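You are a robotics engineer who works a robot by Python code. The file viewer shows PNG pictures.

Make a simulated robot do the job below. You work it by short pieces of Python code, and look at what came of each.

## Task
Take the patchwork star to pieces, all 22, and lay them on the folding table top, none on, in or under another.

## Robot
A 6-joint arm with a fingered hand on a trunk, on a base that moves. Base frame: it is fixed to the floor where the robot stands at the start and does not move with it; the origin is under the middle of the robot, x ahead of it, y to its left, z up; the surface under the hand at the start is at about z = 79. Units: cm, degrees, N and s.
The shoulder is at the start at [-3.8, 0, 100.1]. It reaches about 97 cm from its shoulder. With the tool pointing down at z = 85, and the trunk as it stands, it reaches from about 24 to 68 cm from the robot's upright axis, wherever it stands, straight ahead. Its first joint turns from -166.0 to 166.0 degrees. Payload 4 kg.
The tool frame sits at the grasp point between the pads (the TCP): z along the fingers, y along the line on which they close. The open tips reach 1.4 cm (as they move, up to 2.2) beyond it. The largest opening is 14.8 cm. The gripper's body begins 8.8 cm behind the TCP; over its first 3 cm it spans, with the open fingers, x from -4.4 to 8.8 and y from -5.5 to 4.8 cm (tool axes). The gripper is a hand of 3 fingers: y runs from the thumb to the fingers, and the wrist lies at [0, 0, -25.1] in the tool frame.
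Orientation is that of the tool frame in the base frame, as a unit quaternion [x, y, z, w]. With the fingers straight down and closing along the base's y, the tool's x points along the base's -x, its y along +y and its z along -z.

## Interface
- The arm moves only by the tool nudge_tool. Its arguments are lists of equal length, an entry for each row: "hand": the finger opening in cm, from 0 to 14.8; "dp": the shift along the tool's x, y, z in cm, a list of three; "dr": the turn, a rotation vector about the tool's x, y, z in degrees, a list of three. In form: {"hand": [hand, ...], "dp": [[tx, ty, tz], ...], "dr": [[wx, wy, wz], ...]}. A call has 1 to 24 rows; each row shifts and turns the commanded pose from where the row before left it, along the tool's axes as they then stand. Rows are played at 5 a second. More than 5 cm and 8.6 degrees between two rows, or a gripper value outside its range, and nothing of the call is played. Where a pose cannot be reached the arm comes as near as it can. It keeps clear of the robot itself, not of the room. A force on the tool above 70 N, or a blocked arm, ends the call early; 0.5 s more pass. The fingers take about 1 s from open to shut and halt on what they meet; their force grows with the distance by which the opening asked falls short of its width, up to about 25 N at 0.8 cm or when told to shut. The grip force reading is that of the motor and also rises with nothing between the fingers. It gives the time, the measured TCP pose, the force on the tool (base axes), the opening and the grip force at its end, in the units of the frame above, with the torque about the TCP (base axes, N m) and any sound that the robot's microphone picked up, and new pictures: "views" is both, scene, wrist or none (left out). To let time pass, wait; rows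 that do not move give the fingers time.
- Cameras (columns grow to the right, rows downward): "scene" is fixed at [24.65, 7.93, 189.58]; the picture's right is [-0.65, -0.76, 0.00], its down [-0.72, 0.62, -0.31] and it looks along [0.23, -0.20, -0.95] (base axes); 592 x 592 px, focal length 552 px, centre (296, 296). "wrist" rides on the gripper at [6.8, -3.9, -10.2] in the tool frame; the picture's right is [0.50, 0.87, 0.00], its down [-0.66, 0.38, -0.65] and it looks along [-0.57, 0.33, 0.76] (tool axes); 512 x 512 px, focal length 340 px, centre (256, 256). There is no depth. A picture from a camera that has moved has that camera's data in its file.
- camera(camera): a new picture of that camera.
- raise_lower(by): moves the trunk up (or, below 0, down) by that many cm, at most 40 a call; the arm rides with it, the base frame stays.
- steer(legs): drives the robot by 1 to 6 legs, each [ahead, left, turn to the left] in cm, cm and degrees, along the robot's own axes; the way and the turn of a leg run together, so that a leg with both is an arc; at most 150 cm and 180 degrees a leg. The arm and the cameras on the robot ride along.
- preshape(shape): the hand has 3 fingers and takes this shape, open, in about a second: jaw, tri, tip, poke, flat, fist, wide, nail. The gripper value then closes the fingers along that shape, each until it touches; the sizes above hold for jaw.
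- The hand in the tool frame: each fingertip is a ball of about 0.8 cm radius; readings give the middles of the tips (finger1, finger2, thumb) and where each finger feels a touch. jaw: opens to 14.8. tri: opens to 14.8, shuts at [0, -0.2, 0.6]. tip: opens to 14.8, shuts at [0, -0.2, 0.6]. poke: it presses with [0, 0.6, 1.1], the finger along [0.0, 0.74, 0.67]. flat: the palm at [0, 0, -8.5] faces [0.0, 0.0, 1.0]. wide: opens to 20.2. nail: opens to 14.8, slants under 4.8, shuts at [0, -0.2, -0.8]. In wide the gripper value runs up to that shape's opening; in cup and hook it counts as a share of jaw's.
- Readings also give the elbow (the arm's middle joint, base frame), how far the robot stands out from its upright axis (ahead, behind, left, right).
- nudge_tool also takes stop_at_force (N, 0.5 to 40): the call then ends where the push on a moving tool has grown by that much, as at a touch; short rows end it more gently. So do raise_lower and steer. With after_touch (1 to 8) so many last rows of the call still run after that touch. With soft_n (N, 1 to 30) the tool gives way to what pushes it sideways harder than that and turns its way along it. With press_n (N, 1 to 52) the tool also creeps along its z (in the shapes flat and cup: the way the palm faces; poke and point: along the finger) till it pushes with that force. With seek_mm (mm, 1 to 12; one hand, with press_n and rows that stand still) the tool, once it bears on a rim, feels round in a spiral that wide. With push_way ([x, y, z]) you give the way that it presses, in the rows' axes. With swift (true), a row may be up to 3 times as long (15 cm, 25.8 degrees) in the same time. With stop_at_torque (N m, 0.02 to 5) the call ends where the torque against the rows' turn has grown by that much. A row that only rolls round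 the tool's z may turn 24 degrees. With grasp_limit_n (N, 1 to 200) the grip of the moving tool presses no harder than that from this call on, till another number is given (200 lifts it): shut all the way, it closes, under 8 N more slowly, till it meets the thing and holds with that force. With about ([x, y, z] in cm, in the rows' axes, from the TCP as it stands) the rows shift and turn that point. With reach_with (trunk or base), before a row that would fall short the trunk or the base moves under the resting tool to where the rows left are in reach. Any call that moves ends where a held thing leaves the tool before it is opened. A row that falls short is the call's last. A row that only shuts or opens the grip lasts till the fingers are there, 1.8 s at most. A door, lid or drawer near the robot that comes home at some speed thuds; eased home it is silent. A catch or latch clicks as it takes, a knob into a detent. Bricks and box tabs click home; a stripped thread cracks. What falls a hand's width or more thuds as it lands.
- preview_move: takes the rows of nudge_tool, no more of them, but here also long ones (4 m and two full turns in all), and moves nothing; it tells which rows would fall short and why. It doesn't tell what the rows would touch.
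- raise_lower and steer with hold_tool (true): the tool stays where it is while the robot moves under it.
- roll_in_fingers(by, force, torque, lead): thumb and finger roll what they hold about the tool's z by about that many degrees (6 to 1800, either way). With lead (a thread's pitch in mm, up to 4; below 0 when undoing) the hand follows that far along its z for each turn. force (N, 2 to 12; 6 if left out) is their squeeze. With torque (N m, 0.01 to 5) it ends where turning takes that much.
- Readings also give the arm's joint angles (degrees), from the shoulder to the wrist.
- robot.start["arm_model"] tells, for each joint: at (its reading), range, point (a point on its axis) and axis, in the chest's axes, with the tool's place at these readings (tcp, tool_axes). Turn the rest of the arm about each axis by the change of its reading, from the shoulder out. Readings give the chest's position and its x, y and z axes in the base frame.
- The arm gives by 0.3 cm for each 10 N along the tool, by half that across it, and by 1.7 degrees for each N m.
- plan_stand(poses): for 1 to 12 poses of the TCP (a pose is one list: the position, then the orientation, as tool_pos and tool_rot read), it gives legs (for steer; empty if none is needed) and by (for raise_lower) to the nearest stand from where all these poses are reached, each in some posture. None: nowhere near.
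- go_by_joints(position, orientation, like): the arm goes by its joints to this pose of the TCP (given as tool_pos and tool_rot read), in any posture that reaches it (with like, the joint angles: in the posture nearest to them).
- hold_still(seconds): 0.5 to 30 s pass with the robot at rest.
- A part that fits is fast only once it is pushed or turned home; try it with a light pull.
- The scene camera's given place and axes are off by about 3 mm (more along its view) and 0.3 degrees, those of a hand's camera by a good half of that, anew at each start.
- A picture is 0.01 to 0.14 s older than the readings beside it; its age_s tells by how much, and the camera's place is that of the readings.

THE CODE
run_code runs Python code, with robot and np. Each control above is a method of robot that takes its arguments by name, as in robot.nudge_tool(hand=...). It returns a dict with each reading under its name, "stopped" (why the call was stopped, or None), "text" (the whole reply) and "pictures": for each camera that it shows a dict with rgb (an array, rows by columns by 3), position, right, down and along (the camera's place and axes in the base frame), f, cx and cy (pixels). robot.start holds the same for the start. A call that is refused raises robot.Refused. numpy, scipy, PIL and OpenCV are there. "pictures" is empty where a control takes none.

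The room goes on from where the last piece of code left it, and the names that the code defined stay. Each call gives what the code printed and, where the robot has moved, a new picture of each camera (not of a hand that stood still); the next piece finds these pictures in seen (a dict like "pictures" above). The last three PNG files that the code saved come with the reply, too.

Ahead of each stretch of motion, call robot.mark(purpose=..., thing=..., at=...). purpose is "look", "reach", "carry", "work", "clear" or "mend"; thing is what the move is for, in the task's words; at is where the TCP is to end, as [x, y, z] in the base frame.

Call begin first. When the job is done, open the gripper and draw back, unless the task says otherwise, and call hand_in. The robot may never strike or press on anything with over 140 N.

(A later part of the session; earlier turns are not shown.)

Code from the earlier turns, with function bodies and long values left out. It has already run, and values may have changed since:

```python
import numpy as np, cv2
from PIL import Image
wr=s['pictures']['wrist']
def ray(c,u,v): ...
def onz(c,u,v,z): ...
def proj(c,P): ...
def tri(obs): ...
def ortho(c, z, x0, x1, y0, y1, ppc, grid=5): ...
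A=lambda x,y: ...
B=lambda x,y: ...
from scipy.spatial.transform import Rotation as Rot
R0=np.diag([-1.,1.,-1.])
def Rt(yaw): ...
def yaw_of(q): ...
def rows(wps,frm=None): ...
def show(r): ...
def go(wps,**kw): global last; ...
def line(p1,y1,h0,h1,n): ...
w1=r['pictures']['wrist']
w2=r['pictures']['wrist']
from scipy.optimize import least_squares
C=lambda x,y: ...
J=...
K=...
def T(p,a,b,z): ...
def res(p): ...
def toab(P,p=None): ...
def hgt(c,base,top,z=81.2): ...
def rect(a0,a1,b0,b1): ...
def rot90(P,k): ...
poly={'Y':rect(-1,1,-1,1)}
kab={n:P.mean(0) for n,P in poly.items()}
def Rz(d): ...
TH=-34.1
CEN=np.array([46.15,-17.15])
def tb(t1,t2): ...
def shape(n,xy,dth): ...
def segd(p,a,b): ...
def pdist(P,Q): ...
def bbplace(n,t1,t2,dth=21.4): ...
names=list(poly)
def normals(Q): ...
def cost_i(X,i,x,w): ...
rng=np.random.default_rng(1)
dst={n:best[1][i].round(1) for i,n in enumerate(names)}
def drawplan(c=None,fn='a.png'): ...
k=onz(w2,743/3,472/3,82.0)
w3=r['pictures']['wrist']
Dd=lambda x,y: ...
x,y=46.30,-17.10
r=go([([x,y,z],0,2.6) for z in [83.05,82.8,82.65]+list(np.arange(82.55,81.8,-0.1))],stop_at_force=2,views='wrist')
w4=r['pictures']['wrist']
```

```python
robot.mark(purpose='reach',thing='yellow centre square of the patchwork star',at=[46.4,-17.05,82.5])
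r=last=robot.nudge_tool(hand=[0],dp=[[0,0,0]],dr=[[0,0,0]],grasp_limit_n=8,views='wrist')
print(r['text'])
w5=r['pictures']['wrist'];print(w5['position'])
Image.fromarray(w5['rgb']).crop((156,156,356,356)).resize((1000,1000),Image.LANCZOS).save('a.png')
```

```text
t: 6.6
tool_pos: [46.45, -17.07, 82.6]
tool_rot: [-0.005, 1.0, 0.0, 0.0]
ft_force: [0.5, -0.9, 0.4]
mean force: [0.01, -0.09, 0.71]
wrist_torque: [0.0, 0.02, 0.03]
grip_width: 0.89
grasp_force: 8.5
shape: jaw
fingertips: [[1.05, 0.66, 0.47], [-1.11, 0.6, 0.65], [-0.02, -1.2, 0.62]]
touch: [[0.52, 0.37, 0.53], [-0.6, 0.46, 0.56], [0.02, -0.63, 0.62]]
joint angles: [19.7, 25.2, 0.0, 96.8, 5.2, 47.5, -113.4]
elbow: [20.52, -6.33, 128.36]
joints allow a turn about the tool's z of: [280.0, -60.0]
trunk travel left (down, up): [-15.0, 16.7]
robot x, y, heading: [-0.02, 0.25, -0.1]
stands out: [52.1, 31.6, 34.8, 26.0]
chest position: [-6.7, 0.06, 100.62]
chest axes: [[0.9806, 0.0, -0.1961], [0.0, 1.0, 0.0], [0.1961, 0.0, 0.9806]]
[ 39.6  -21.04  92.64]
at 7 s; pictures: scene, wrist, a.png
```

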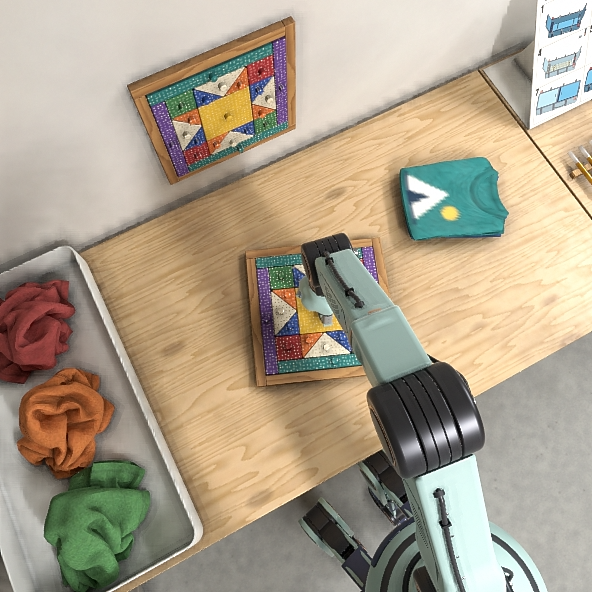

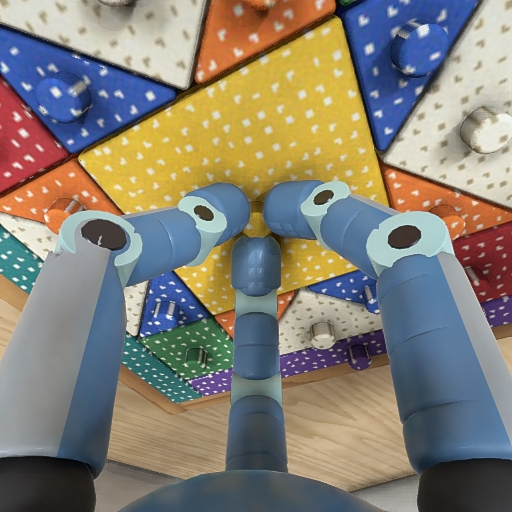

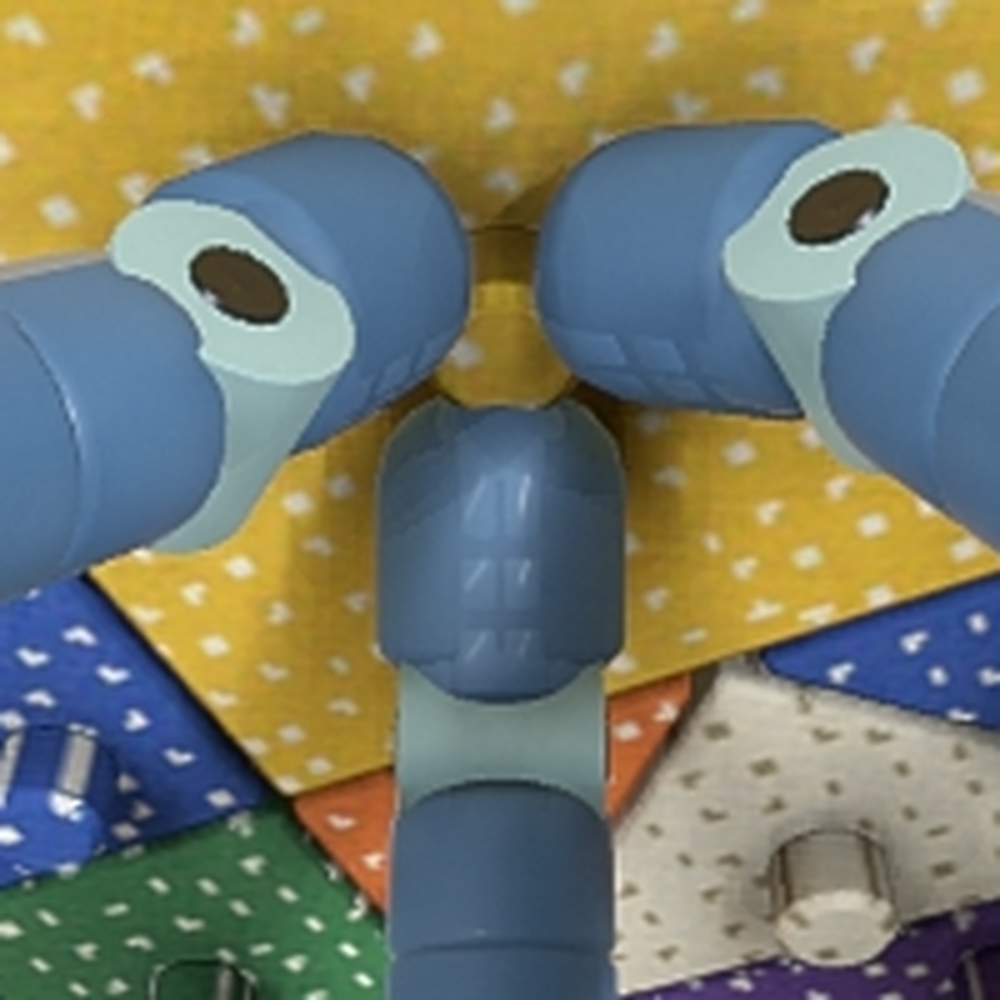

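```python
c_,s_=0.757,0.6534
Mc=np.array([[.5,.866,0],[-c_*.866,c_*.5,-s_],[-s_*.866,s_*.5,c_]]).T
def campose(c):
    R=np.stack([c['right'],c['down'],c['along']],1)@Mc.T
    return c['position']-R@np.array([6.8,-3.92,-10.2]),Rot.from_matrix(R)
for c in (wr,w1,w2,w3,w4,w5):
    p,R=campose(c);print(p.round(2),np.degrees((R*Rot.from_matrix(R0).inv()).as_rotvec()).round(2))
robot.mark(purpose='carry',thing='yellow centre square of the patchwork star',at=[*dst['Y'],81.6])
r=last=robot.nudge_tool(hand=[0]*5,dp=[[0,0,-d] for d in (.3,.6,.9,1.2,1.0)],dr=[[0,0,0]]*5,views='wrist')
print(r['text'])
w6=r['pictures']['wrist'];p,R=campose(w6);print(p.round(2),np.degrees((R*Rot.from_matrix(R0).inv()).as_rotvec()).round(2))
Image.fromarray(w6['rgb']).crop((156,156,356,356)).resize((1000,1000),Image.LANCZOS).save('a.png')
```

```text
[ 43.68 -24.78 105.64] [0.04 0.03 0.06]
[ 46.11 -16.75  88.87] [-0.09  0.   -0.05]
[ 46.11 -16.76  88.9 ] [-0.08 -0.04 -0.05]
[ 46.36 -17.21  83.45] [ 0.08  0.03 -0.02]
[ 46.38 -17.04  82.49] [ 0.15 -0.09  0.48]
[ 46.38 -17.04  82.46] [ 0.13 -0.1   0.47]
t: 8.1
tool_pos: [46.31, -17.11, 86.61]
tool_rot: [-0.005, 1.0, 0.0, 0.0]
ft_force: [-0.2, 0.2, 1.2]
wrist_torque: [-0.01, 0.02, 0.03]
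grip_width: 0.9
grasp_force: 7.6
shape: jaw
fingertips: [[1.05, 0.66, 0.47], [-1.11, 0.6, 0.65], [-0.02, -1.2, 0.62]]
touch: [[0.52, 0.42, 0.62], [-0.61, 0.38, 0.61], [0.01, -0.53, 0.6]]
joint angles: [20.1, 21.6, 0.0, 95.3, 4.9, 52.5, -113.2]
elbow: [18.63, -6.22, 129.44]
joints allow a turn about the tool's z of: [280.0, -60.0]
trunk travel left (down, up): [-15.0, 16.7]
robot x, y, heading: [-0.02, 0.25, -0.1]
stands out: [51.9, 31.6, 34.8, 26.0]
chest position: [-6.7, 0.06, 100.62]
chest axes: [[0.9806, 0.0, -0.1961], [0.0, 1.0, 0.0], [0.1961, 0.0, 0.9806]]
[ 46.19 -17.01  86.49] [ 0.01 -0.07  0.48]
at 8 s; pictures: scene, wrist, a.png
```

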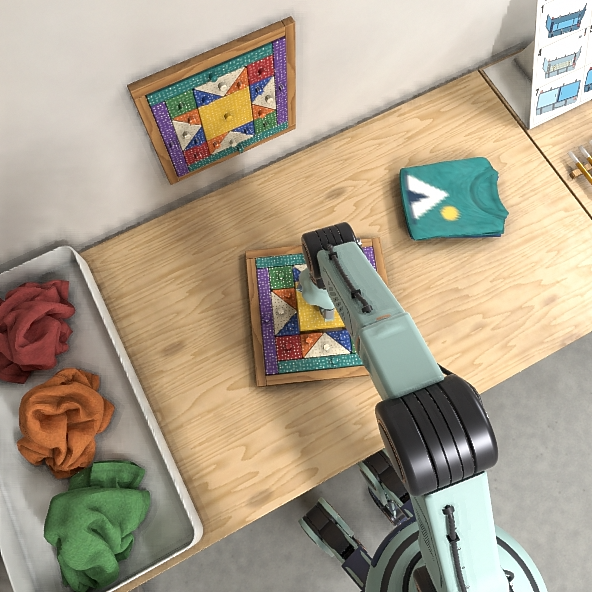

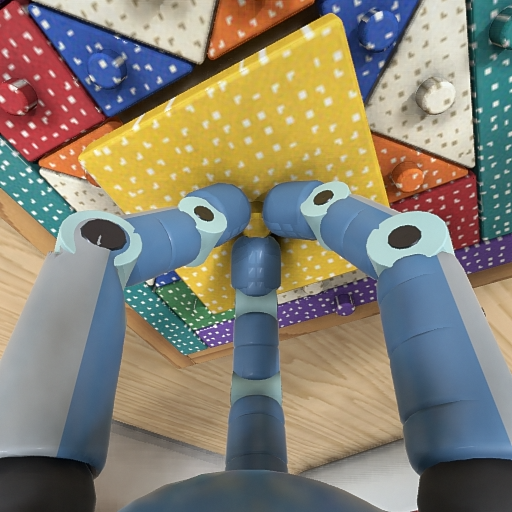

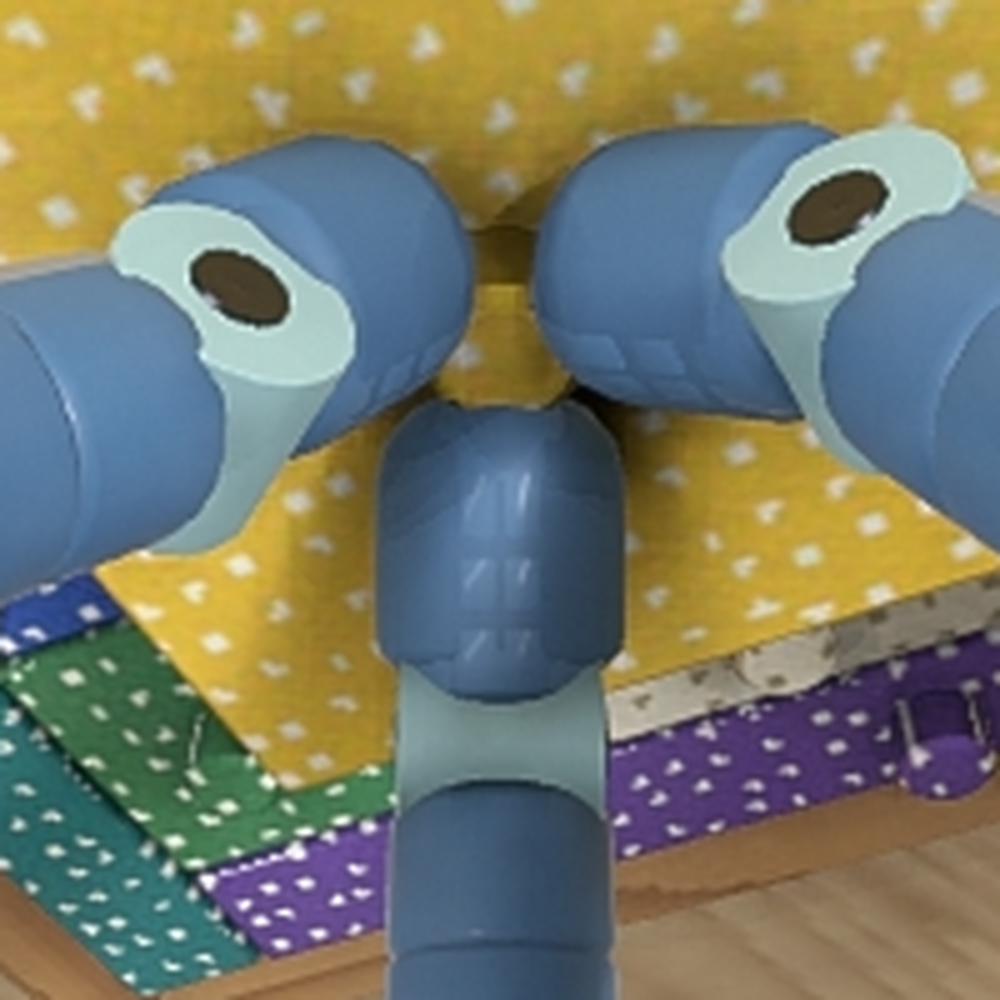

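```python
class E: pass
E.p=np.array([46.25,-17.06,86.52]);E.R=Rot.from_rotvec(np.radians([0.05,-0.05,0.5]))*Rot.from_matrix(R0);E.yaw=0.5
def mkrows(wps):
    p=E.p.copy();R=E.R.as_matrix();H,DP,DR=[],[],[]
    for q,yaw,h in wps:
        q=np.array(q,float);Rn=Rt(yaw)
        DP.append((R.T@(q-p)).round(4).tolist());DR.append(np.degrees(Rot.from_matrix(R.T@Rn).as_rotvec()).round(4).tolist());H.append(float(h))
        p,R=q,Rn
    return dict(hand=H,dp=DP,dr=DR)
def mv(wps,**kw):
    global last
    kw.setdefault('views','wrist')
    last=r=robot.nudge_tool(**mkrows(wps),**kw)
    mp=np.array(r['tool_pos']);mR=Rot.from_quat(r['tool_rot'])
    if 'wrist' in r['pictures']:
        cp,cR=campose(r['pictures']['wrist']);mp=.4*mp+.6*cp;mR=cR
    tp=np.array(wps[-1][0],float);tR=Rot.from_matrix(Rt(wps[-1][1]))
    g=1. if r['stopped'] else .5
    E.res=mp-tp;E.mp=mp
    E.p=tp+g*(mp-tp)
    if not r['stopped'] and r['ft_force'][2]>2.0: E.p[2]=tp[2]
    E.R=Rot.from_rotvec(g*(mR*tR.inv()).as_rotvec())*tR;E.yaw=yaw_of(E.R.as_quat())
    print('  t',r['t'],'pos',mp.round(2),'res',E.res.round(2),'yaw %.1f'%E.yaw,'F',r.get('mean force',r['ft_force']),'w',r['grip_width'],'g',r['grasp_force'],'touch',r.get('touch'),r['stopped'] or '')
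    return r
def arc(p1,yaw1,h,up,down,zc,vmax=4.2):
    p0=E.p.copy();p1=np.array(p1,float);y0=E.yaw
    W=[([p0[0],p0[1],p0[2]+u],y0,h) for u in up]
    d=np.linalg.norm(p1[:2]-p0[:2]);n=int(max(4,np.ceil(1.4*d/vmax),np.ceil(1.4*abs(yaw1-y0)/8)))
    za=p0[2]+(up[-1] if up else 0);zb=p1[2]+down[0]
    for i in range(1,n+1):
        t=i/n;e=.2*t+.8*(3*t*t-2*t**3);zl=za+(zb-za)*t
        z=zl+max(0,zc-(za+zb)/2)*(1-(2*t-1)**2)**.7 if up else za+(zb-za)*t**3
        W.append(([*(p0[:2]+(p1[:2]-p0[:2])*e),z],y0+(yaw1-y0)*e,h))
    W+=[([p1[0],p1[1],p1[2]+u],yaw1,h) for u in down[1:]]
    return W
r=mv(arc([*dst['Y'],81.6],0,0,[],[3.2,1.9,1.1,.7],86.5))
r=mv([([*dst['Y'],z],0,0) for z in np.arange(82.15,80.9,-0.1)],stop_at_force=2,views='both')
Image.fromarray(r['pictures']['scene']['rgb']).crop((180,200,420,420)).resize((1200,1100),Image.LANCZOS).save('a.png')
```

```text
t 10.7 pos [64.04 -2.86 82.4 ] res [ 0.04 -0.16  0.1 ] yaw -0.0 F [0.4, 0.2, -0.1] w 0.9 g 7.8 touch [[0.54, 0.37, 0.61], [-0.62, 0.38, 0.69], [-0.09, -0.69, 0.6]] 
  t 12.4 pos [64.2  -2.76 81.87] res [ 0.2  -0.06  0.92] yaw 0.0 F [-0.1, 0.2, 0.3] w 0.91 g 8.2 touch [[0.51, 0.36, 0.68], [-0.64, 0.44, 0.55], [0.03, -0.57, 0.61]] stopped in row 6: the force on the tool changed by as much as was asked; the commanded pose now lies on the row's line, as far along as the tool got
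at 12 s; pictures: scene, wrist, a.png
```

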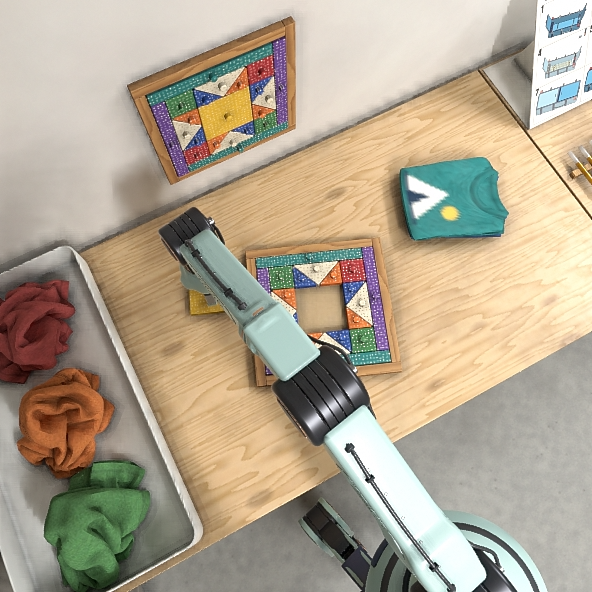

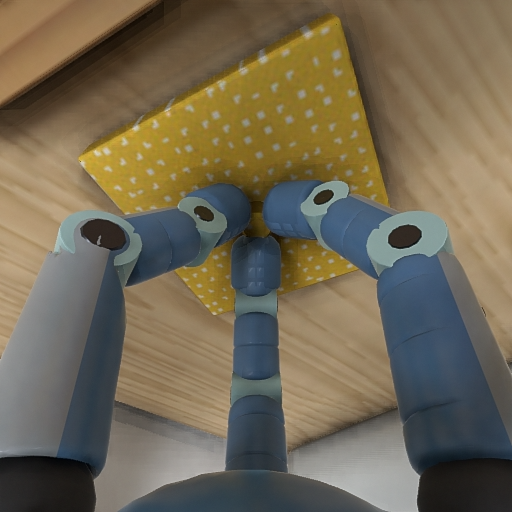

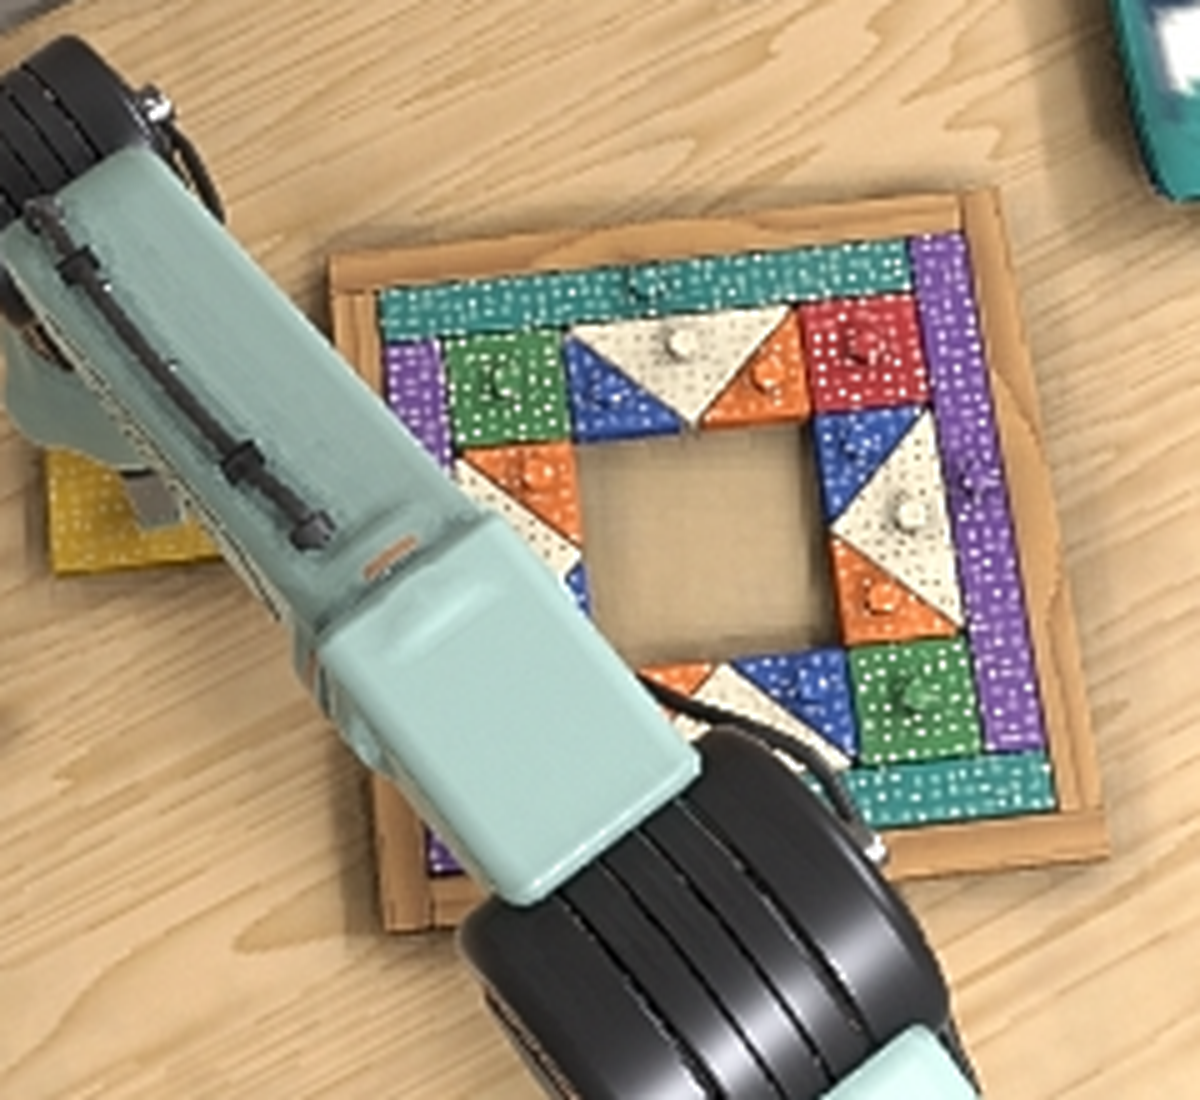

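```python
J2={k:list(v) for k,v in J.items()}
J2[(1,1)].append(Dd(450,795));J2[(-1,0)].append(Dd(1085,165));J2[(2,1)].append(Dd(163,882));J2[(0,1)].append(Dd(795,680));J2[(2,2)].append(Dd(352,1047))
def res2(p):
    out=[]
    for (a,b),o in J2.items():
        for c,u,v in o: out+=list(onz(c,u,v,81.0)[:2]-T(p,a*p[3],b*p[3],81)[:2])
    return np.array(out)
f=least_squares(res2,[46,-17,-35,5]);print(f.x,f.fun.std())
CEN=f.x[:2];TH=f.x[2];U=f.x[3]
src={n:CEN+Rz(TH)@kab[n]*U for n in poly}
mp={'Y':'Y','Wb':'Wb','Wl':'Wl','Ot':'Ot','Br':'Br','Rtr':'Sr','Bb':'Bb','Tb':'Lb','Gtl':'St','Pl':'Ll','Bt':'Bt','Ob':'Ob'}
for k,o in K.items(): print(k,[(onz(*q,81.85)[:2]-src[mp[k]]).round(2) for q in o])
for c,fn in((wr,'a.png'),(w2,'b.png')):
    im=cv2.resize(c['rgb'][:360],None,fx=3,fy=3,interpolation=cv2.INTER_CUBIC)
    for n in src:
        ring=np.array([[*(src[n]+Rz(a)@[.6,0]),81.85] for a in range(0,360,20)])
        cv2.polylines(im,[(proj(c,ring)*3).astype(np.int32)],True,(255,0,255),1)
    Image.fromarray(im).save(fn)
order=['St','Ll','Bt','Ol','Wl','Bl','Sl','Lb','Ob','Wb','Bb','Sb','Or','Wr','Lr','Br','Wt','Ot','Sr','Lt']
OPEN=2.6
def clear(n,yaw,left):
    F=[src[n]+Rz(yaw+a)@[OPEN/2+.8,0] for a in(-90,30,150)]
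    return min([np.linalg.norm(f_-src[m]) for f_ in F for m in left if m!=n]+[9])
for i,n in enumerate(order): print(n,[round(clear(n,y,order[i:]),1) for y in range(-60,21,10)])
```

```text
[ 46.20142333 -17.08059363 -33.9129885    4.95418523] 0.11315210060784518
Y [array([-0.  ,  0.03]), array([ 0.19, -0.04])]
Wb [array([-0.14,  0.1 ]), array([0.07, 0.01])]
Wl [array([0.08, 0.04]), array([0.31, 0.01])]
Ot [array([ 0.05, -0.04]), array([ 0.21, -0.15])]
Br [array([-0.01, -0.09]), array([ 0.13, -0.18])]
Rtr [array([ 0.02, -0.13]), array([ 0.19, -0.24])]
Bb [array([-0.11, -0.01]), array([ 0.09, -0.01])]
Tb [array([-0.12,  0.08]), array([0.02, 0.01])]
Gtl [array([0.15, 0.  ]), array([ 0.15, -0.22])]
Pl [array([0.07, 0.11]), array([0.2 , 0.02])]
Bt [array([0.05, 0.02]), array([ 0.14, -0.18])]
Ob [array([-0.03,  0.1 ]), array([0.08, 0.02])]
St [np.float64(2.2), np.float64(2.1), np.float64(2.1), np.float64(2.3), np.float64(2.5), np.float64(2.3), np.float64(2.1), np.float64(2.1), np.float64(2.2)]
Ll [np.float64(2.4), np.float64(2.0), np.float64(1.7), np.float64(1.4), np.float64(1.1), np.float64(1.0), np.float64(1.1), np.float64(1.4), np.float64(1.7)]
Bt [np.float64(2.6), np.float64(2.6), np.float64(2.2), np.float64(1.9), np.float64(1.7), np.float64(1.6), np.float64(1.6), np.float64(1.8), np.float64(2.1)]
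Ol [np.float64(2.1), np.float64(1.9), np.float64(1.7), np.float64(1.6), np.float64(1.7), np.float64(1.9), np.float64(2.2), np.float64(2.5), np.float64(2.9)]
Wl [np.float64(2.4), np.float64(2.7), np.float64(3.1), np.float64(2.9), np.float64(2.6), np.float64(2.2), np.float64(1.9), np.float64(1.7), np.float64(1.6)]
Bl [np.float64(2.8), np.float64(2.8), np.float64(2.5), np.float64(2.2), np.float64(2.1), np.float64(2.1), np.float64(2.3), np.float64(2.5), np.float64(2.8)]
Sl [np.float64(2.8), np.float64(2.5), np.float64(2.3), np.float64(2.1), np.float64(2.1), np.float64(2.2), np.float64(2.4), np.float64(2.7), np.float64(3.0)]
Lb [np.float64(1.4), np.float64(1.1), np.float64(1.0), np.float64(1.1), np.float64(1.4), np.float64(1.7), np.float64(2.1), np.float64(2.4), np.float64(2.7)]
Ob [np.float64(1.6), np.float64(1.7), np.float64(1.9), np.float64(2.2), np.float64(2.5), np.float64(2.9), np.float64(3.2), np.float64(2.8), np.float64(2.5)]
Wb [np.float64(2.9), np.float64(2.6), np.float64(2.2), np.float64(1.9), np.float64(1.7), np.float64(1.6), np.float64(1.6), np.float64(1.8), np.float64(2.1)]
Bb [np.float64(2.2), np.float64(2.1), np.float64(2.1), np.float64(2.3), np.float64(2.5), np.float64(2.8), np.float64(2.6), np.float64(2.6), np.float64(2.6)]
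Sb [np.float64(2.1), np.float64(2.1), np.float64(2.2), np.float64(2.4), np.float64(2.7), np.float64(3.0), np.float64(3.4), np.float64(3.6), np.float64(3.2)]
Or [np.float64(2.2), np.float64(2.5), np.float64(2.9), np.float64(3.2), np.float64(2.8), np.float64(2.5), np.float64(2.1), np.float64(1.9), np.float64(1.7)]
Wr [np.float64(1.9), np.float64(1.7), np.float64(1.6), np.float64(1.4), np.float64(1.1), np.float64(1.0), np.float64(1.1), np.float64(1.4), np.float64(1.7)]
Lr [np.float64(4.3), np.float64(4.0), np.float64(3.7), np.float64(3.4), np.float64(3.1), np.float64(3.0), np.float64(2.9), np.float64(2.9), np.float64(3.1)]
Br [np.float64(2.3), np.float64(2.5), np.float64(2.8), np.float64(2.6), np.float64(2.6), np.float64(2.6), np.float64(2.8), np.float64(2.8), np.float64(2.5)]
Wt [np.float64(1.4), np.float64(1.1), np.float64(1.0), np.float64(1.1), np.float64(1.4), np.float64(1.7), np.float64(2.1), np.float64(2.4), np.float64(2.5)]
Ot [np.float64(2.8), np.float64(2.5), np.float64(2.3), np.float64(2.1), np.float64(2.1), np.float64(2.2), np.float64(2.4), np.float64(2.7), np.float64(3.0)]
Sr [np.float64(8.5), np.float64(8.3), np.float64(8.0), np.float64(7.8), np.float64(7.5), np.float64(7.4), np.float64(7.3), np.float64(7.4), np.float64(7.5)]
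Lt [9, 9, 9, 9, 9, 9, 9, 9, 9]
at 12 s; pictures: a.png, b.png
```

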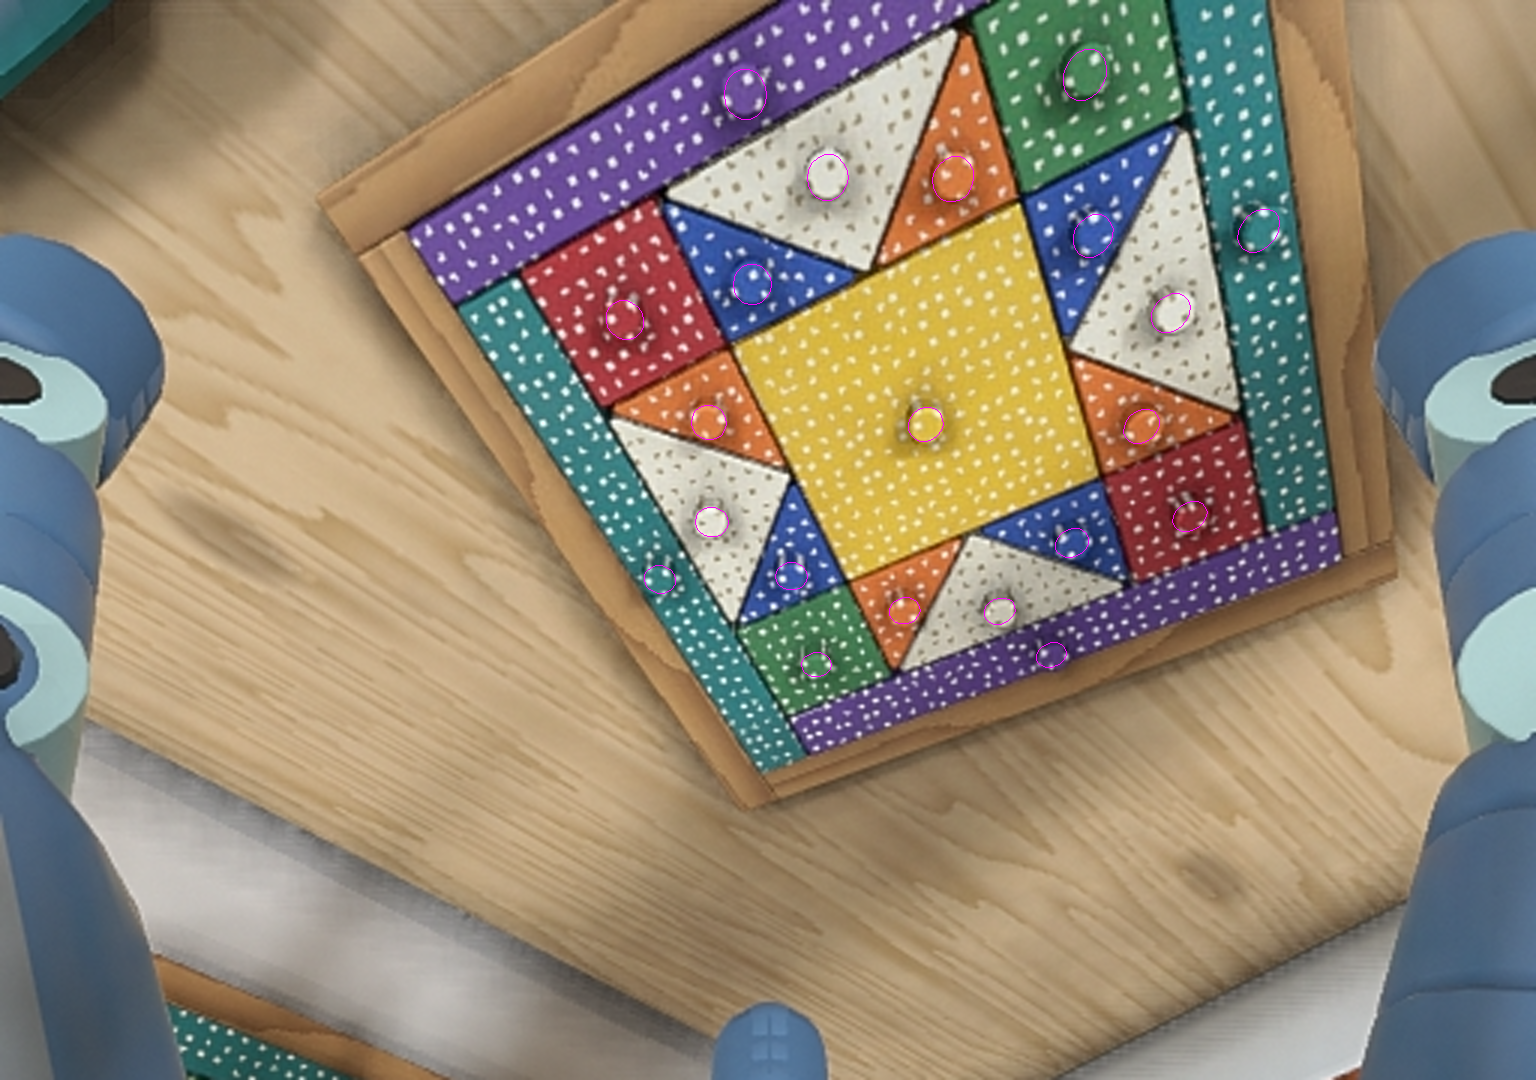

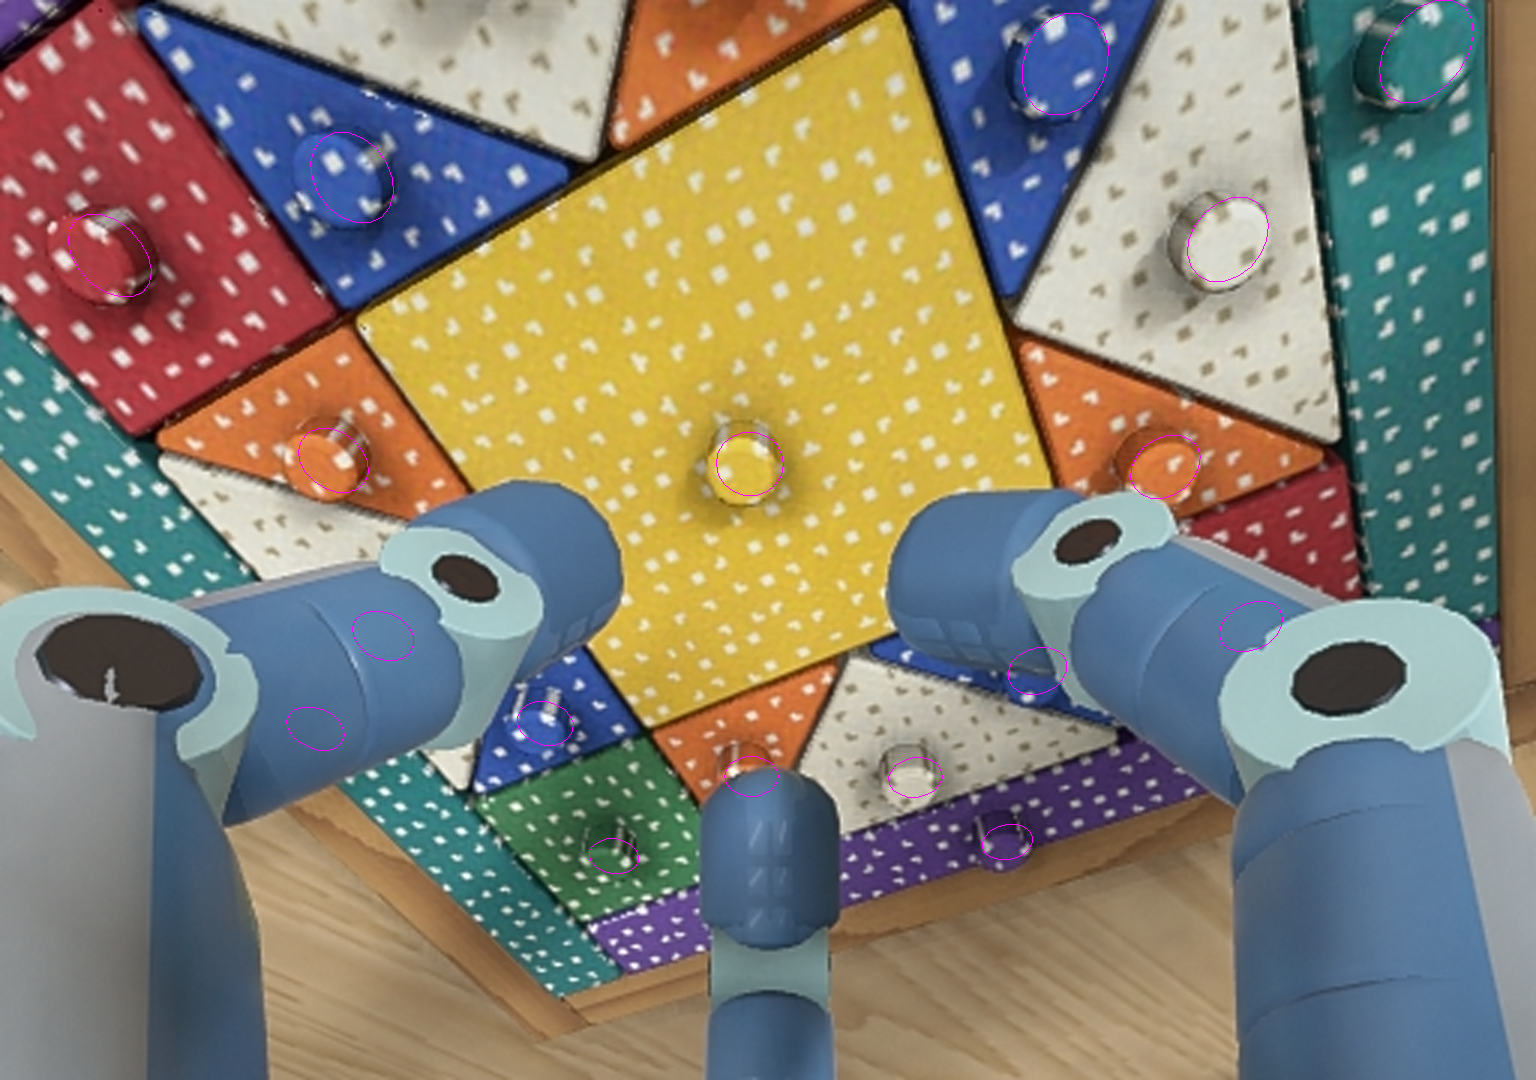

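```python
OFF=np.array([.12,-.02])
left=[n for n in names if n!='Y']
def tour_ok(o): return min(clear(n,0,o[i:]) for i,n in enumerate(o))
def tour_len(o): return sum(np.linalg.norm(dst[a]-src[b]) for a,b in zip(['Y']+o[:-1],o))
o=[];L=list(left);cur=dst['Y']
while L:
    cand=[n for n in L if clear(n,0,L)>=2.03]
    n=min(cand,key=lambda n:np.linalg.norm(src[n]-cur));o.append(n);L.remove(n);cur=dst[n]
print(o,tour_len(o),tour_ok(o))
for it in range(6000):
    o2=list(o);i,j=rng.integers(20,size=2);o2.insert(j,o2.pop(i))
    if tour_len(o2)<tour_len(o) and tour_ok(o2)>=2.03:o=o2
order=o;print(o,tour_len(o),tour_ok(o))
label={'Y':'yellow centre square','St':'far green square','Sl':'left red square','Sb':'near green square','Sr':'right red square','Lt':'far teal strip','Lb':'near teal strip','Ll':'left purple strip','Lr':'right purple strip'}
for k,w in zip('tlbr',('far','left','near','right')):
    label['W'+k]=w+' white triangle';label['B'+k]=w+' blue triangle';label['O'+k]=w+' orange triangle'
nm=lambda n:label[n]+' of the patchwork star'
ZG,ZP=82.5,81.83
def release(n):
    global last
    robot.mark(purpose='clear',thing=nm(n),at=[float(E.p[0]),float(E.p[1]),float(E.p[2])+2.5])
    last=robot.nudge_tool(hand=[OPEN],dp=[[0,0,0]],dr=[[0,0,0]])
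    print('  open',last['grip_width'],last.get('touch'),last['ft_force'],last['stopped'] or '')
def reach(n):
    P=[*(src[n]+OFF),ZG]
    robot.mark(purpose='reach',thing=nm(n),at=[round(float(v),2) for v in P])
    return mv(arc(P,0,OPEN,[.5,1.5,2.6],[2.3,1.3,.55,.15,0],86.0))
def crop(r): return cv2.resize(r['pictures']['wrist']['rgb'][136:316,166:346],None,fx=3,fy=3,interpolation=cv2.INTER_CUBIC)
release('Y');r=reach(order[0]);Image.fromarray(crop(r)).save('a.png')
```

```text
['St', 'Sl', 'Lb', 'Ob', 'Bb', 'Sb', 'Or', 'Lr', 'Wr', 'Sr', 'Br', 'Wb', 'Bl', 'Wl', 'Ll', 'Ol', 'Wt', 'Ot', 'Bt', 'Lt'] 422.2785473792093 2.0703604848135106
['St', 'Ol', 'Bl', 'Sl', 'Ob', 'Bb', 'Or', 'Lr', 'Wr', 'Wt', 'Sb', 'Lb', 'Wb', 'Ot', 'Br', 'Sr', 'Lt', 'Bt', 'Wl', 'Ll'] 384.573473695517 2.0703604848135106
  open 2.7 None [0.3, 0.0, 0.6] 
  t 16.0 pos [ 56.6  -14.99  82.56] res [-0.04  0.09  0.06] yaw -0.0 F [-0.5, 0.0, -0.4] w 2.74 g 0.0 touch None
at 16 s; pictures: scene, wrist, a.png
```

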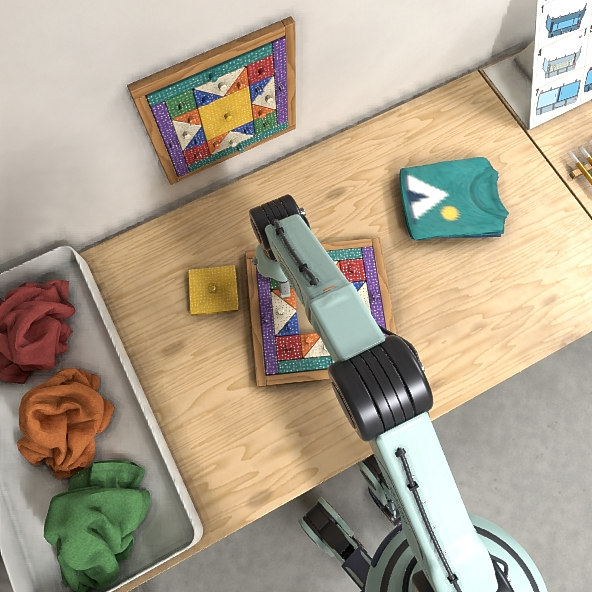

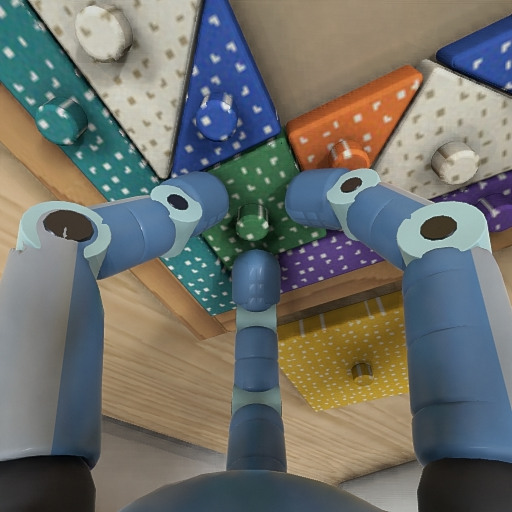

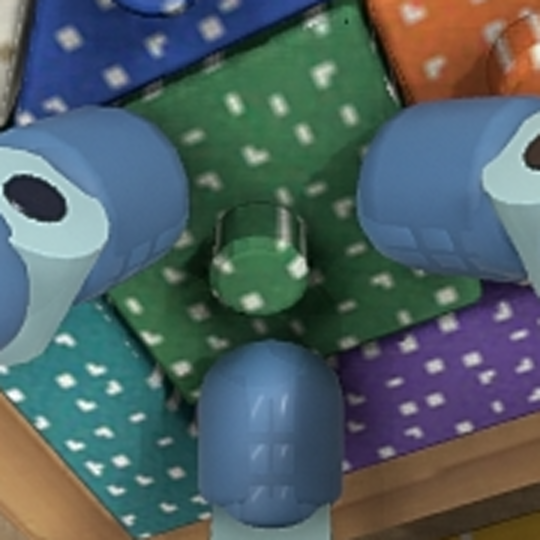

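```python
def grip(n):
    global last
    last=r=robot.nudge_tool(hand=[0],dp=[[0,0,0]],dr=[[0,0,0]],grasp_limit_n=8)
    print('  grip',r['grip_width'],r['grasp_force'],r.get('touch'),r.get('mean force'),r['stopped'] or '')
    t=r.get('touch') or []
    return 0.65<r['grip_width']<1.4 and not r['stopped']
def carry(n,views='wrist'):
    P=[*dst[n],ZP]
    robot.mark(purpose='carry',thing=nm(n),at=[round(float(v),2) for v in P])
    return mv(arc(P,0,0,[.3,1.0,2.0,3.1],[3.3,2.0,.9,.35,.1,0],87.0,3.8),views=views)
n=order[0]
if grip(n):
    r=carry(n);Image.fromarray(crop(r)).save('a.png')
```

```text
grip 1.01 5.8 [[0.42, 0.34, 0.68], [-0.89, 0.42, 0.78], [-0.05, -0.46, 0.65]] [-0.2, 0.14, 0.39] 
  t 20.8 pos [54.6   0.83 81.96] res [0.   0.03 0.13] yaw 0.0 F [-0.6, -0.3, 4.1] w 0.94 g 8.3 touch [[0.46, 0.25, 0.59], [-0.79, 0.38, 0.7], [-0.08, -0.67, 0.68]]
at 21 s; pictures: scene, wrist, a.png
```

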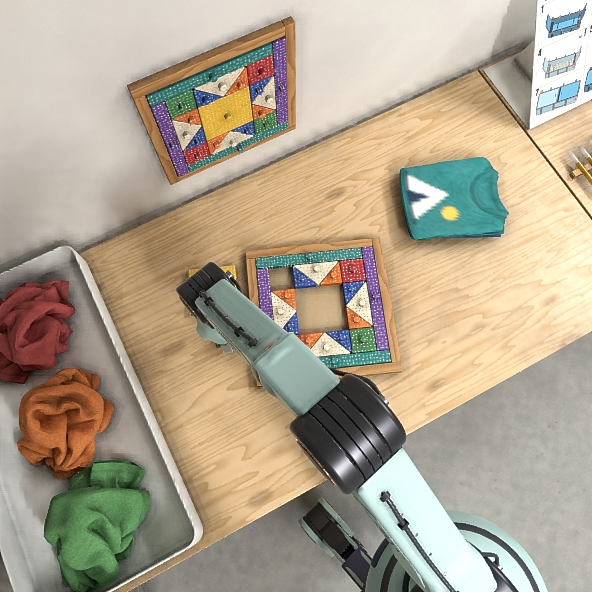

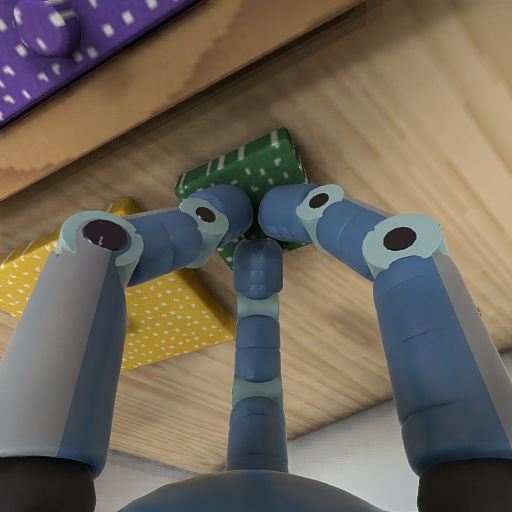

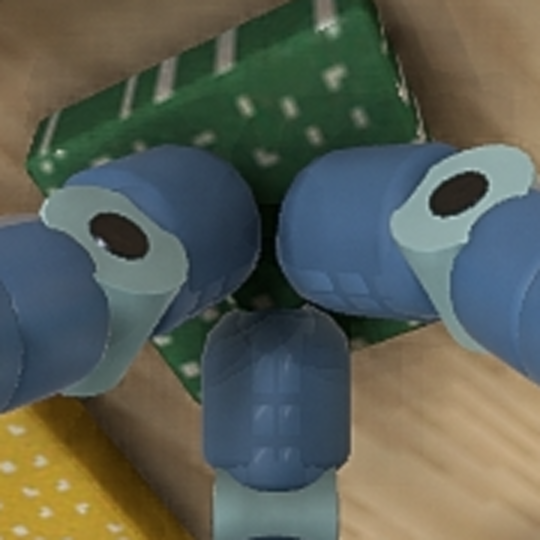

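```python
ZG,ZP=82.48,81.87
done=['Y','St'];held='St'
def run(k):
    global held
    tiles=[]
    for n in [m for m in order if m not in done][:k]:
        print(n)
        if held: release(held);held=None
        r=reach(n);a=r['pictures']['wrist']['rgb'][60:380,96:416]
        if r['stopped'] or r['ft_force'][2]>7 or np.abs(E.res).max()>.4:
            tiles.append(np.vstack([a,a*0]));print('CHECK reach');break
        if not grip(n):
            tiles.append(np.vstack([a,a*0]));print('CHECK grip');break
        r=carry(n);tiles.append(np.vstack([a,r['pictures']['wrist']['rgb'][60:380,96:416]]))
        if r['stopped'] or r['ft_force'][2]>10 or not .65<r['grip_width']<1.4: print('CHECK carry');break
        held=n;done.append(n)
    Image.fromarray(cv2.resize(np.hstack(tiles),None,fx=1.25,fy=1.25,interpolation=cv2.INTER_CUBIC)).save('a.png')
run(2)
```

```text
Ol
  open 2.65 None [-1.0, 0.3, -0.4] 
  t 24.9 pos [ 52.74 -13.39  82.62] res [-0.01  0.07  0.14] yaw -0.0 F [-1.3, 0.2, -0.6] w 2.62 g 0.1 touch None 
  grip 1.07 5.6 [[0.39, 0.21, 0.59], [-0.71, 0.44, 0.62], [0.03, -0.61, 0.56]] [-0.21, 0.0, 0.87] 
  t 29.7 pos [49.02  4.12 81.88] res [-0.08  0.02  0.01] yaw 0.0 F [-1.5, 0.0, 0.8] w 0.99 g 5.3 touch [[0.45, 0.25, 0.62], [-0.7, 0.31, 0.6], [-0.05, -0.59, 0.66]] 
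Bl
  open 2.76 None [0.4, -0.1, -0.1] 
  t 33.9 pos [47.22 -9.81 82.42] res [-0.04 -0.04 -0.06] yaw 0.0 F [-0.2, -0.1, 4.8] w 2.73 g 0.1 touch [[1.68, 1.0, 1.46], [-1.71, 0.93, 1.5], None] 
  grip 1.54 5.7 [[1.41, 0.2, 1.44], [-0.75, 0.54, 0.85], [-0.03, -0.58, 0.61]] [0.23, 0.55, 3.83] 
CHECK grip
at 35 s; pictures: scene, wrist, a.png
```

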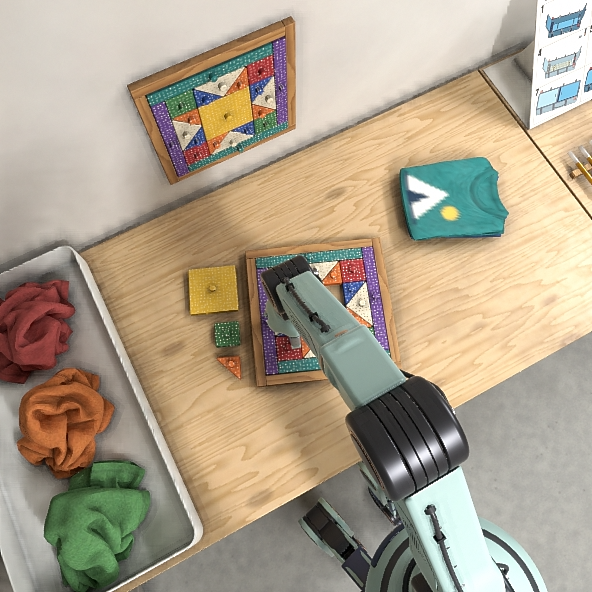

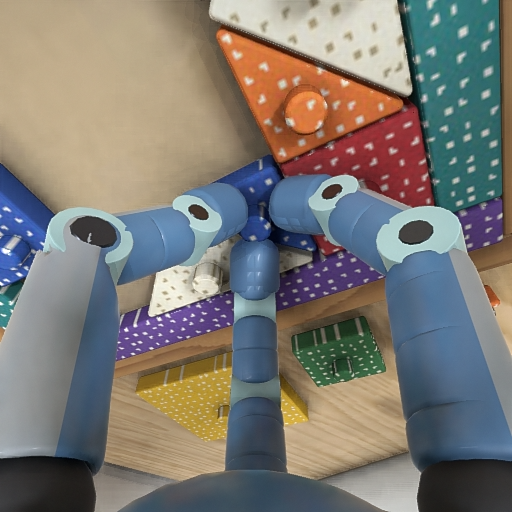

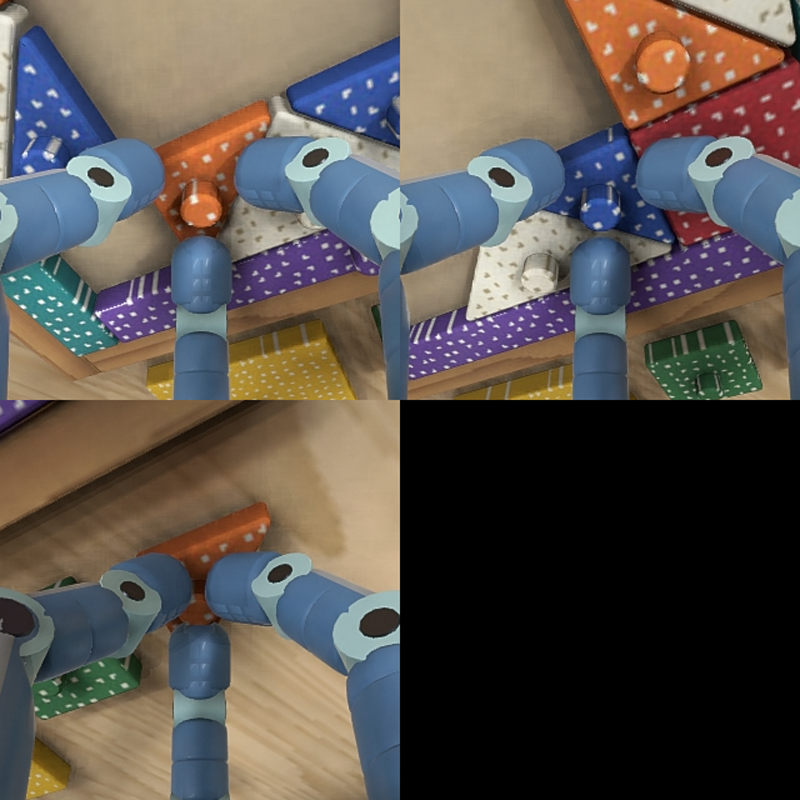

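```python
robot.mark(purpose='mend',thing=nm('Bl'),at=[47.25,-9.8,82.6])
r=mv([(E.p+[0,0,.14],0,0)]*3)
Image.fromarray(crop(r)).save('a.png')
```

```text
t 35.9 pos [47.22 -9.8  82.42] res [-0.02 -0.01 -0.2 ] yaw 0.0 F [-0.05, 0.17, -0.29] w 1.41 g 5.3 touch [[0.58, 0.29, 0.65], [-0.6, 0.44, 0.47], [0.01, -0.62, 0.47]]
at 36 s; pictures: scene, wrist, a.png
```

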